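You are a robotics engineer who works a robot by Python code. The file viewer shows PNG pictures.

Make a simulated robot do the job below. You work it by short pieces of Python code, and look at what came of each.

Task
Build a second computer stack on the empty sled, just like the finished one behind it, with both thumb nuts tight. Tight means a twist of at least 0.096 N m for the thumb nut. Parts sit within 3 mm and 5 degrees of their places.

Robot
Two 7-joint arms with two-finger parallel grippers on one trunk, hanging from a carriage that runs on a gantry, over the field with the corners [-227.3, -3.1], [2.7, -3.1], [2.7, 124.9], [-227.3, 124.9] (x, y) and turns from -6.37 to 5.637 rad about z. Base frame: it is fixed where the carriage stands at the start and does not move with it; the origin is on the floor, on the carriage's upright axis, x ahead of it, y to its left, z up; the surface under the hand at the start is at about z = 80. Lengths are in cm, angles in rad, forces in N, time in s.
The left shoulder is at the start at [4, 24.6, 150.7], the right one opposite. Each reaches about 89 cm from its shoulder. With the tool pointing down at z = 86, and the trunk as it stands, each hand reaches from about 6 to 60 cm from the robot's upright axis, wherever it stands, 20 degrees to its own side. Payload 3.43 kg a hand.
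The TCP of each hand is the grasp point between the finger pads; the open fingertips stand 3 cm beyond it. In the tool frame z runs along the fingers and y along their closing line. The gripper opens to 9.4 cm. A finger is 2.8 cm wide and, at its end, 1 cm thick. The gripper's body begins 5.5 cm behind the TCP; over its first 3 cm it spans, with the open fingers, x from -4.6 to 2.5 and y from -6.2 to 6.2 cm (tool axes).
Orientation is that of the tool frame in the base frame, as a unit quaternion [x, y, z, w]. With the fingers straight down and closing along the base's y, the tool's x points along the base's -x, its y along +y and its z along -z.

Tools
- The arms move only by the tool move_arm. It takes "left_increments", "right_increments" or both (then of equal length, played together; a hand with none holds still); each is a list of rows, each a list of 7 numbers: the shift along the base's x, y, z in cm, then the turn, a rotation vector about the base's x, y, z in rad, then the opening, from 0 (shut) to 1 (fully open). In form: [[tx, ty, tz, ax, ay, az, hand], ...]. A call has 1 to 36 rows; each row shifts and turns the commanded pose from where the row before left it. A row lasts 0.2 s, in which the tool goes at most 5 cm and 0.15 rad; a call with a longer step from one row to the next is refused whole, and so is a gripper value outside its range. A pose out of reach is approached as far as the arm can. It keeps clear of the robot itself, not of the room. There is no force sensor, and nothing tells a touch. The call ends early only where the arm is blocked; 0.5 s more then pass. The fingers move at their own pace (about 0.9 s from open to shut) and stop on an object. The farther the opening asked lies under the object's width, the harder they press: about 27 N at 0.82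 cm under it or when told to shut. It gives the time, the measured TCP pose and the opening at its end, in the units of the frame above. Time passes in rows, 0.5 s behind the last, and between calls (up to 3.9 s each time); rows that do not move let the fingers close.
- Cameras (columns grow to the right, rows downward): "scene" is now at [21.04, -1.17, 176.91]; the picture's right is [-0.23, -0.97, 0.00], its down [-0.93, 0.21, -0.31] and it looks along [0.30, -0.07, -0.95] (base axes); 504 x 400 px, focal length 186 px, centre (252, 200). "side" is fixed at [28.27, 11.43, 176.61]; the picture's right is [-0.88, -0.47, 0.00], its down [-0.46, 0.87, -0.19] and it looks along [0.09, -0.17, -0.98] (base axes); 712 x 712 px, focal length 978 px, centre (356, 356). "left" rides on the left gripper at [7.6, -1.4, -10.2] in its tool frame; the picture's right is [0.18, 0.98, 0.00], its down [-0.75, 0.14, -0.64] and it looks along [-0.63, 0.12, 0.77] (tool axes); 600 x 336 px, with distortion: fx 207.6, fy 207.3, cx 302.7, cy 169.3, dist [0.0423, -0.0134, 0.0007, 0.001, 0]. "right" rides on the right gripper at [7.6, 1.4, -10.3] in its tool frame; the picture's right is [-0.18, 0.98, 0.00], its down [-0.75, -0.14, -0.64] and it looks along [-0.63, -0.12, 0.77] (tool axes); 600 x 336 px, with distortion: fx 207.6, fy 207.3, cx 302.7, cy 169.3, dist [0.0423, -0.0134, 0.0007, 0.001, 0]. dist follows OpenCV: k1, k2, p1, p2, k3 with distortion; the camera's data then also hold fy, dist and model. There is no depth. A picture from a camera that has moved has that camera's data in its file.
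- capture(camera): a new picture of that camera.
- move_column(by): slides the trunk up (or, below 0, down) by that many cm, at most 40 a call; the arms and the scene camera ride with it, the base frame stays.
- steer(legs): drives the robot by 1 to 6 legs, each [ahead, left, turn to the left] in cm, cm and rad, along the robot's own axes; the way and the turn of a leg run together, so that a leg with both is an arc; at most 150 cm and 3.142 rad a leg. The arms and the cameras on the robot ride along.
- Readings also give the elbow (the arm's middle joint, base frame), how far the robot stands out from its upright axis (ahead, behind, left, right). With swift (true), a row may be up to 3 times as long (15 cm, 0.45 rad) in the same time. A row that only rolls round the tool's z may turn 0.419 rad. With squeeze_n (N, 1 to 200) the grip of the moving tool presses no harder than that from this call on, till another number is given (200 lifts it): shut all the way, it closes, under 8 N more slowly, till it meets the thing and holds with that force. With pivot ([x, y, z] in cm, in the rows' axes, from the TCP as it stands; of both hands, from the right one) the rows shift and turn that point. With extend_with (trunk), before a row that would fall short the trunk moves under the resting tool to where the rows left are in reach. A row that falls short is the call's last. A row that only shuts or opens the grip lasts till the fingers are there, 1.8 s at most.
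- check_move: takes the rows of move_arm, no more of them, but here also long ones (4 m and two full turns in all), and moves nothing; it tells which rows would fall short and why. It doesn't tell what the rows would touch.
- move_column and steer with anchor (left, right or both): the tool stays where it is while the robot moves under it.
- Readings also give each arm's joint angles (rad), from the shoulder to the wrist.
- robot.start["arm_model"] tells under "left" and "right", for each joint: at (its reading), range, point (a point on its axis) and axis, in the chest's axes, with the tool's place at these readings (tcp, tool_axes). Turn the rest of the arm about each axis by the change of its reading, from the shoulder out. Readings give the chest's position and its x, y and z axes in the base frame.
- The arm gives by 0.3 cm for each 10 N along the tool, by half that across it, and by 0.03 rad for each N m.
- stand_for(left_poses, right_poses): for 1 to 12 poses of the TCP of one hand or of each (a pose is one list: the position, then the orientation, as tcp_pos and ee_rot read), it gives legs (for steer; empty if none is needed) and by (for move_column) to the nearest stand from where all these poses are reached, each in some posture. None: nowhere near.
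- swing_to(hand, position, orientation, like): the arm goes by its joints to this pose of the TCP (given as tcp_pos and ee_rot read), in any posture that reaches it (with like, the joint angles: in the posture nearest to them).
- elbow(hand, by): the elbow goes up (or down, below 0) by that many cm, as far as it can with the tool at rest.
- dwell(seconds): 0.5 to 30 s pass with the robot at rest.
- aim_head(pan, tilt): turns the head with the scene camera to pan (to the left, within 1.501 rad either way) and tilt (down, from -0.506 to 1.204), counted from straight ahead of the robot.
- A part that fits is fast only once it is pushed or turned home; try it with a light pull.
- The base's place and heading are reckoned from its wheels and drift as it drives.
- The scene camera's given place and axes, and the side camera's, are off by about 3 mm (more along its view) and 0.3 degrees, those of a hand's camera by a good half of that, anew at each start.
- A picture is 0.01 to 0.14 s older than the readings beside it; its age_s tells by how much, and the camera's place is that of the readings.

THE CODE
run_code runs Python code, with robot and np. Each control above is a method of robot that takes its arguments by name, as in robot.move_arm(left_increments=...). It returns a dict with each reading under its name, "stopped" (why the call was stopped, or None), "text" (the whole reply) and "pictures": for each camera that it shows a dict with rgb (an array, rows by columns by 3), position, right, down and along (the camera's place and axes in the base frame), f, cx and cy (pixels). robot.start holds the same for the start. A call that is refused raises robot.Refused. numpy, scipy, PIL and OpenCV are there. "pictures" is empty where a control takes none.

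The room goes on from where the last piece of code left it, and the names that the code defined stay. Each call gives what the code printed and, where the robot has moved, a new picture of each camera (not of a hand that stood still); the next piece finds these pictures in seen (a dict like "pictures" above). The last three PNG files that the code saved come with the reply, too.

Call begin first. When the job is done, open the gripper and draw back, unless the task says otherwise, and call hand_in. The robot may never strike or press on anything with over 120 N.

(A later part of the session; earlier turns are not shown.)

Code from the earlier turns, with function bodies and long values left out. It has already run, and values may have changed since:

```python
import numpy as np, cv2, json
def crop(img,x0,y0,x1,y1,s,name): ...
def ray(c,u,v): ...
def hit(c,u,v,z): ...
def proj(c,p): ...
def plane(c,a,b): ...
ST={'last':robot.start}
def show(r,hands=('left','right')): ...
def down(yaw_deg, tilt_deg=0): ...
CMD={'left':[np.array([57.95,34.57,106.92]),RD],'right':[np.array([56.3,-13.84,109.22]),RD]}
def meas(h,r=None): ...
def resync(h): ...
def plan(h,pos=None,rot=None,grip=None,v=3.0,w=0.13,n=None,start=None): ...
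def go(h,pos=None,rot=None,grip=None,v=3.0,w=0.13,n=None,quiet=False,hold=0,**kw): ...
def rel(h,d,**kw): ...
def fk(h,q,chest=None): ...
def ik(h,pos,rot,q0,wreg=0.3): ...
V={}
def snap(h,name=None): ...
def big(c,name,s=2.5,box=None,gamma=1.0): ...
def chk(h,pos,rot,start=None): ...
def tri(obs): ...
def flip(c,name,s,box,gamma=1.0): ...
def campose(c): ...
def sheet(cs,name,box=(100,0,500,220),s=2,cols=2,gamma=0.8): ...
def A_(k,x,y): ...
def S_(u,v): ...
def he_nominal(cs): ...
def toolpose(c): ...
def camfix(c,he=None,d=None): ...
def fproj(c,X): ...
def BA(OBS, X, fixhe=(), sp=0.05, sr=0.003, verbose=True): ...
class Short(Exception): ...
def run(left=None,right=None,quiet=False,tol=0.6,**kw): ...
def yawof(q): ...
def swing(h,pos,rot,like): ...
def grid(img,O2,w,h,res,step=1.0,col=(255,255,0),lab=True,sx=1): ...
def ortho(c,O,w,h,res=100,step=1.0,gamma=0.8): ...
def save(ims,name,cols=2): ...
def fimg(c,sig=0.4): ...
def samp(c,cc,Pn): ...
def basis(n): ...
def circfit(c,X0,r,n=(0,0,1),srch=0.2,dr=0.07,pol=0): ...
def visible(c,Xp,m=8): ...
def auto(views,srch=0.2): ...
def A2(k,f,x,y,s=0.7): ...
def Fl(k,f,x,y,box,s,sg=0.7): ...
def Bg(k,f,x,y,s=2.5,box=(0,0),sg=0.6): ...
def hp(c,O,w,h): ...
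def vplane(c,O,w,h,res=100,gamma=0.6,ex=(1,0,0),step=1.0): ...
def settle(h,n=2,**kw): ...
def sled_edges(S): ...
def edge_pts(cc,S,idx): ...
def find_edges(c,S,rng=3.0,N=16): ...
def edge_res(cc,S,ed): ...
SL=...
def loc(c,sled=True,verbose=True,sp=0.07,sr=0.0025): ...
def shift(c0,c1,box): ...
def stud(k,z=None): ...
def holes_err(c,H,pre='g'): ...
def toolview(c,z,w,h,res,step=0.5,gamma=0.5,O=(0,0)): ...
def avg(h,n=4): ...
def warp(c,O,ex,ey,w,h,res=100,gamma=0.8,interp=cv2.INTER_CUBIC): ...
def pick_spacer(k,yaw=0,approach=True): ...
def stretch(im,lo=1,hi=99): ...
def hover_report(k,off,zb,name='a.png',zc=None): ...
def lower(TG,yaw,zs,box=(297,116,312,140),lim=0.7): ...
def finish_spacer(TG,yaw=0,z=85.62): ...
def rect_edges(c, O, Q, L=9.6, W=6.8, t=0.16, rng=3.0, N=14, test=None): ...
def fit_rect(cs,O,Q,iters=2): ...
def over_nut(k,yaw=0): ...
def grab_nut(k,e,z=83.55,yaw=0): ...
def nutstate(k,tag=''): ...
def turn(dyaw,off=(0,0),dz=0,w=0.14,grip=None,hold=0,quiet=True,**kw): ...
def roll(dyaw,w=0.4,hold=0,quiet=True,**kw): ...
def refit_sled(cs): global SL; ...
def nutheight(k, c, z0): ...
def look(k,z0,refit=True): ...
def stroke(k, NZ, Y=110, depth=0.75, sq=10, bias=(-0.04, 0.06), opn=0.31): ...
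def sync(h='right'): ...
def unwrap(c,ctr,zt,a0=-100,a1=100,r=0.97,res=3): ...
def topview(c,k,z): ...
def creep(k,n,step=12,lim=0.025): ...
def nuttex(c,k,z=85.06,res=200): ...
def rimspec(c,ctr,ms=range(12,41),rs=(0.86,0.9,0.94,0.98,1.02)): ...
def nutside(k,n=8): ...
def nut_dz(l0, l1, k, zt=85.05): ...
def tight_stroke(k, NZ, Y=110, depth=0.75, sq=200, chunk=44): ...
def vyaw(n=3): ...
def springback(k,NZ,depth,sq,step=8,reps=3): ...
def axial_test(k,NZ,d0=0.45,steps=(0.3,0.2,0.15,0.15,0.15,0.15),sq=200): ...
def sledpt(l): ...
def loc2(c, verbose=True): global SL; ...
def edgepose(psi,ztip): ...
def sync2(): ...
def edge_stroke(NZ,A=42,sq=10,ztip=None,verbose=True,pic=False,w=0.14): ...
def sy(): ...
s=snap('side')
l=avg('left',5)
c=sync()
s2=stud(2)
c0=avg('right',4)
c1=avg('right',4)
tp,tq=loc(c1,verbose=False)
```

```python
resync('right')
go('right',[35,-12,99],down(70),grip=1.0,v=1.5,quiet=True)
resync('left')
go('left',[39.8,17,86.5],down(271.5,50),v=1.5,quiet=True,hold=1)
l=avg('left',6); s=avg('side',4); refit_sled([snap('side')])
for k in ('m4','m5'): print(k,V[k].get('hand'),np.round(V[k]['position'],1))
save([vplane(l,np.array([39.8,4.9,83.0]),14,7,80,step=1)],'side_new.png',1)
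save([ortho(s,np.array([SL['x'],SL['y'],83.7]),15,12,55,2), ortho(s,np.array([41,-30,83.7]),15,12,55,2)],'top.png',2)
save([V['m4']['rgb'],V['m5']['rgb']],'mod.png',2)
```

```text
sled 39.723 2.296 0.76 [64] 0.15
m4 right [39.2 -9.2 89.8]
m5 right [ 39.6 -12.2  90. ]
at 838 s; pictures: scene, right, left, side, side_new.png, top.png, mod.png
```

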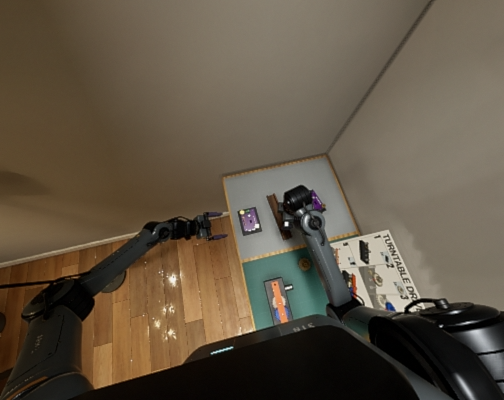

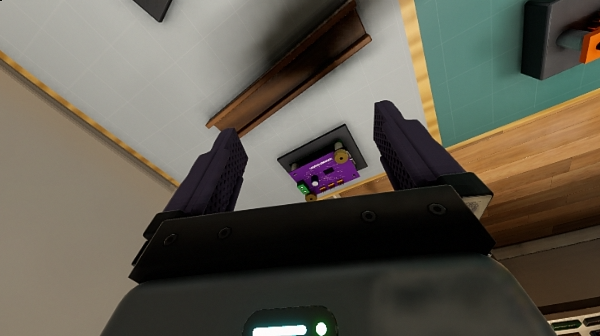

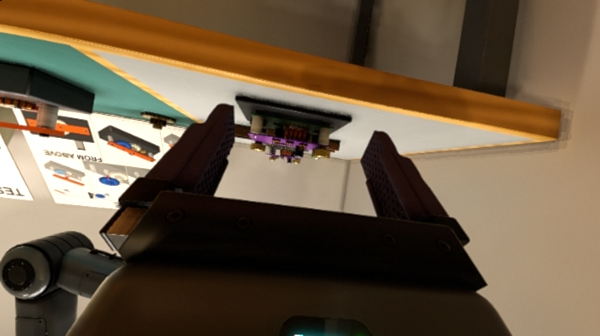

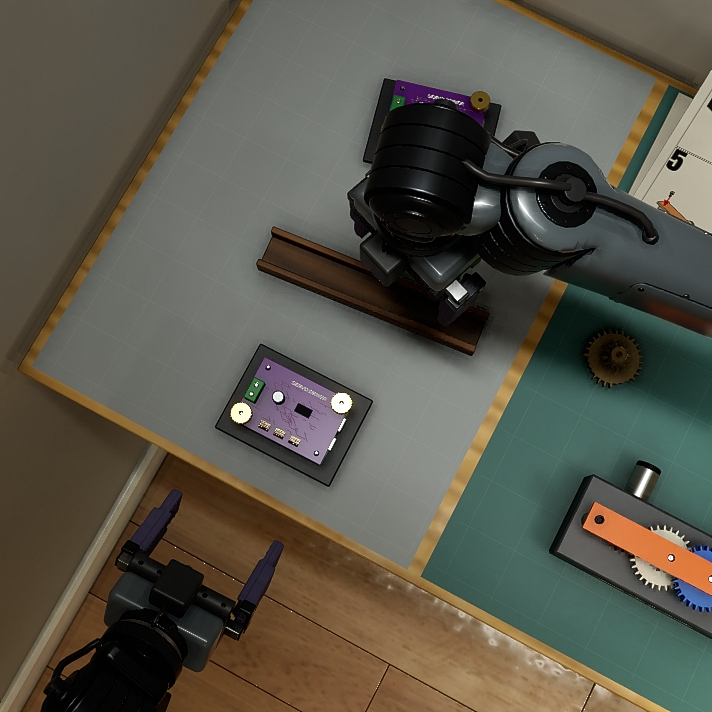

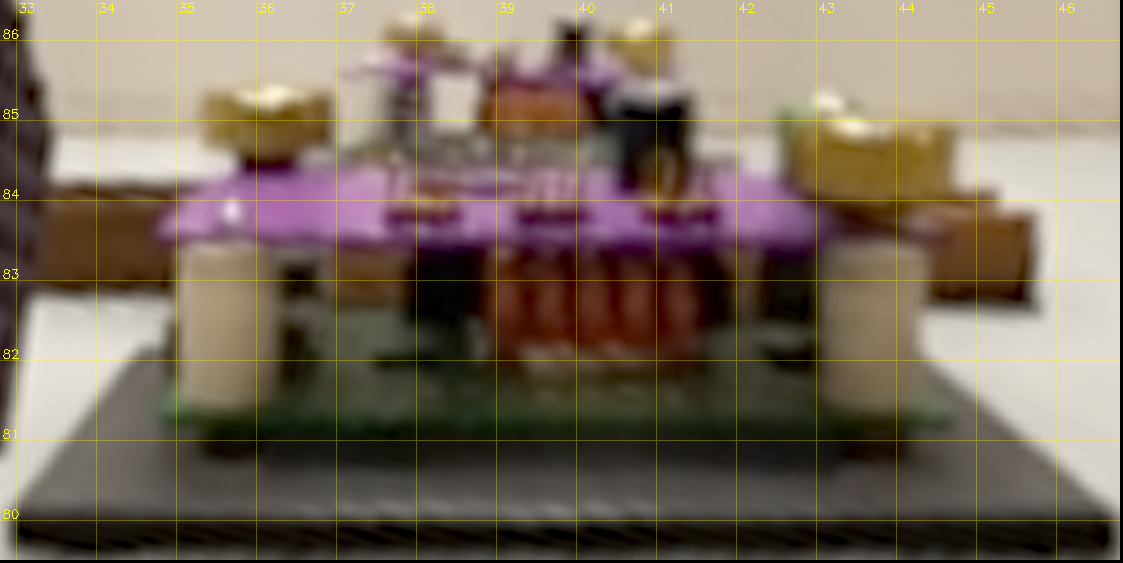

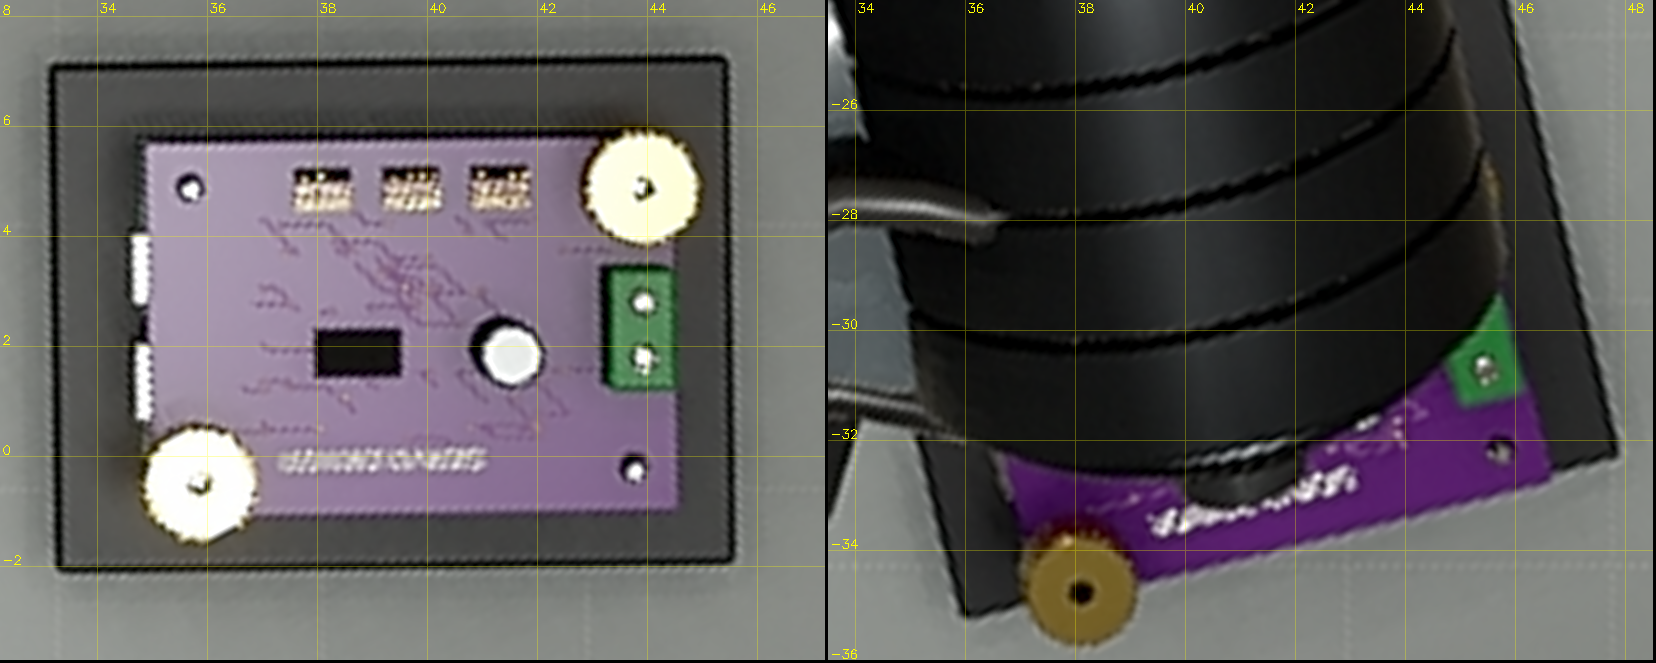

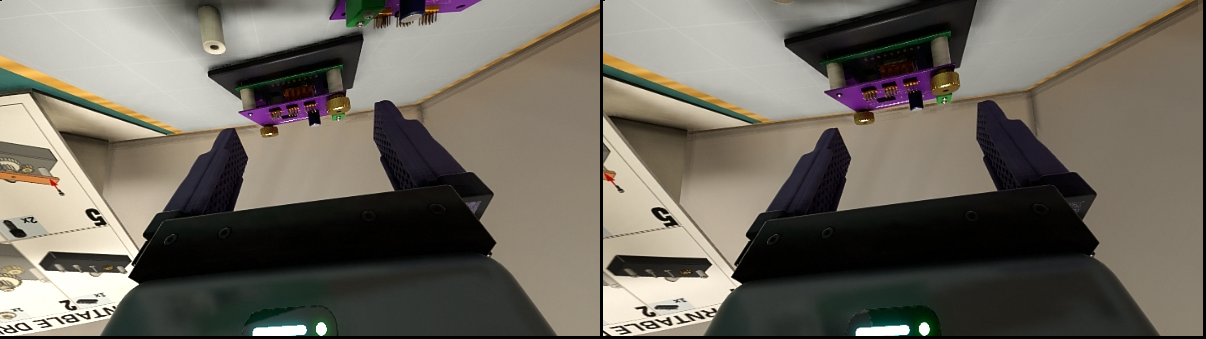

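```python
resync('left')
go('left',[39.8,24,97],down(271.5,50),v=2,quiet=True)
resync('right')
go('right',[35,-5,101],down(80),grip=1.0,v=1.5,quiet=True)
robot.dwell(seconds=2)
s=avg('side',4); refit_sled([snap('side')])
save([ortho(s,np.array([SL['x'],SL['y'],83.7]),15,13,50,2), ortho(s,np.array([41,-30,83.7]),15,13,50,2)],'top.png',2)
print(ST['last']['left_width'],ST['last']['right_width'],ST['last']['left_tcp_pos'],ST['last']['right_tcp_pos'])
```

```text
sled 39.723 2.295 0.77 [64] 0.16
9.39 9.4 [39.71, 23.87, 97.01] [34.89, -5.26, 101.01]
at 844 s; pictures: scene, right, left, side, top.png
```

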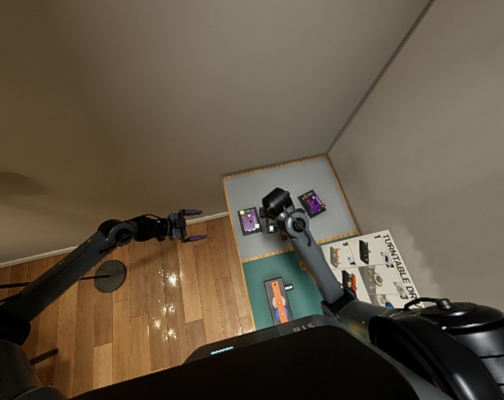

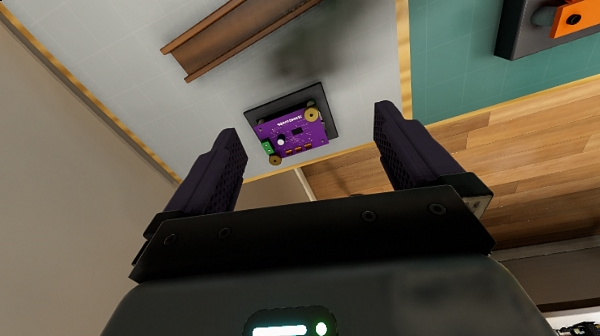

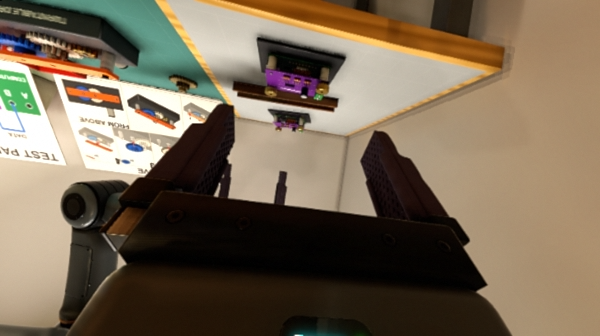

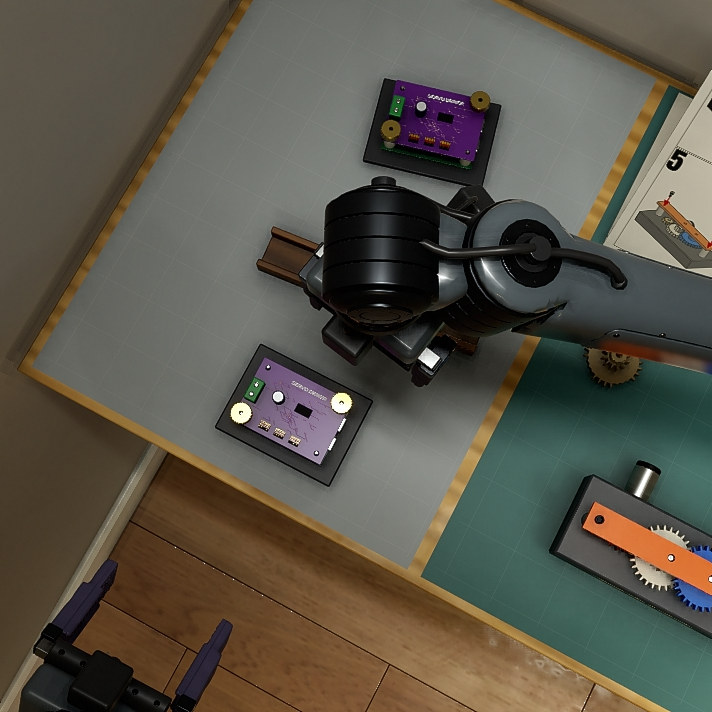

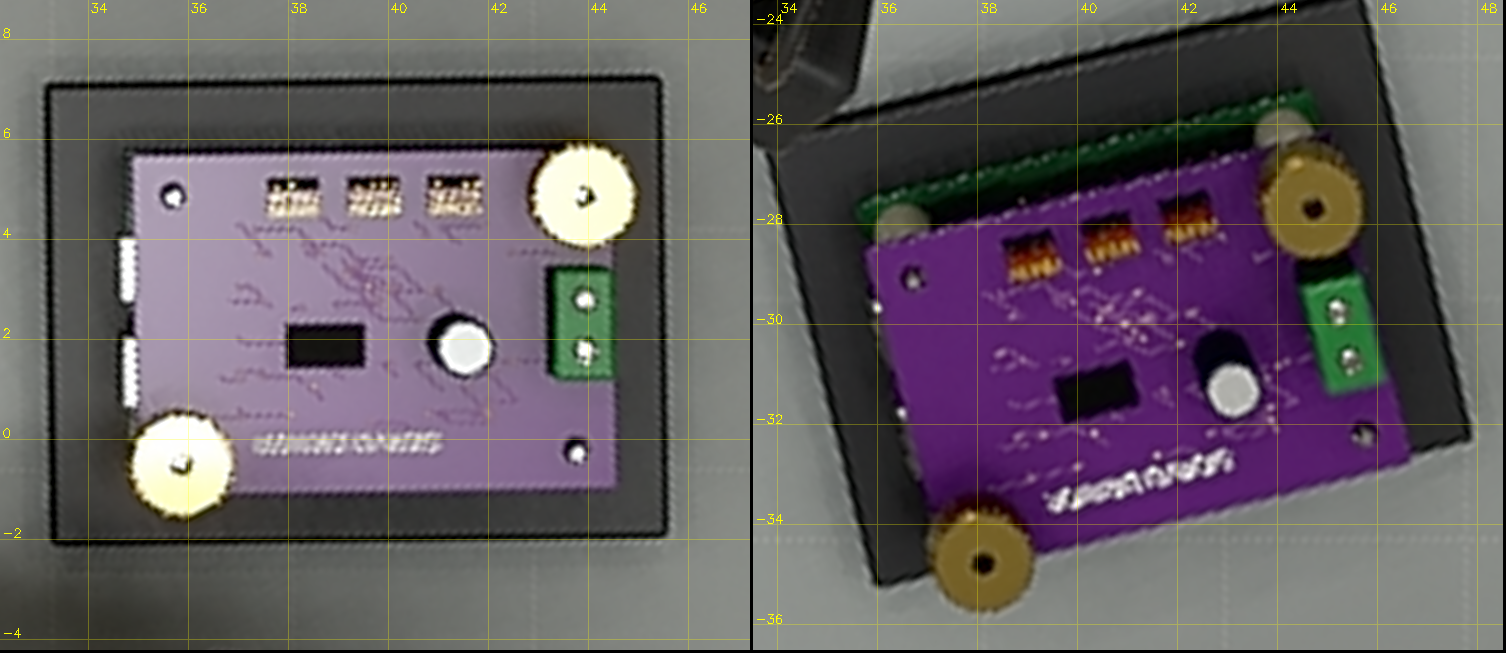

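Request:
hand_in()

```text
Handed in.
```

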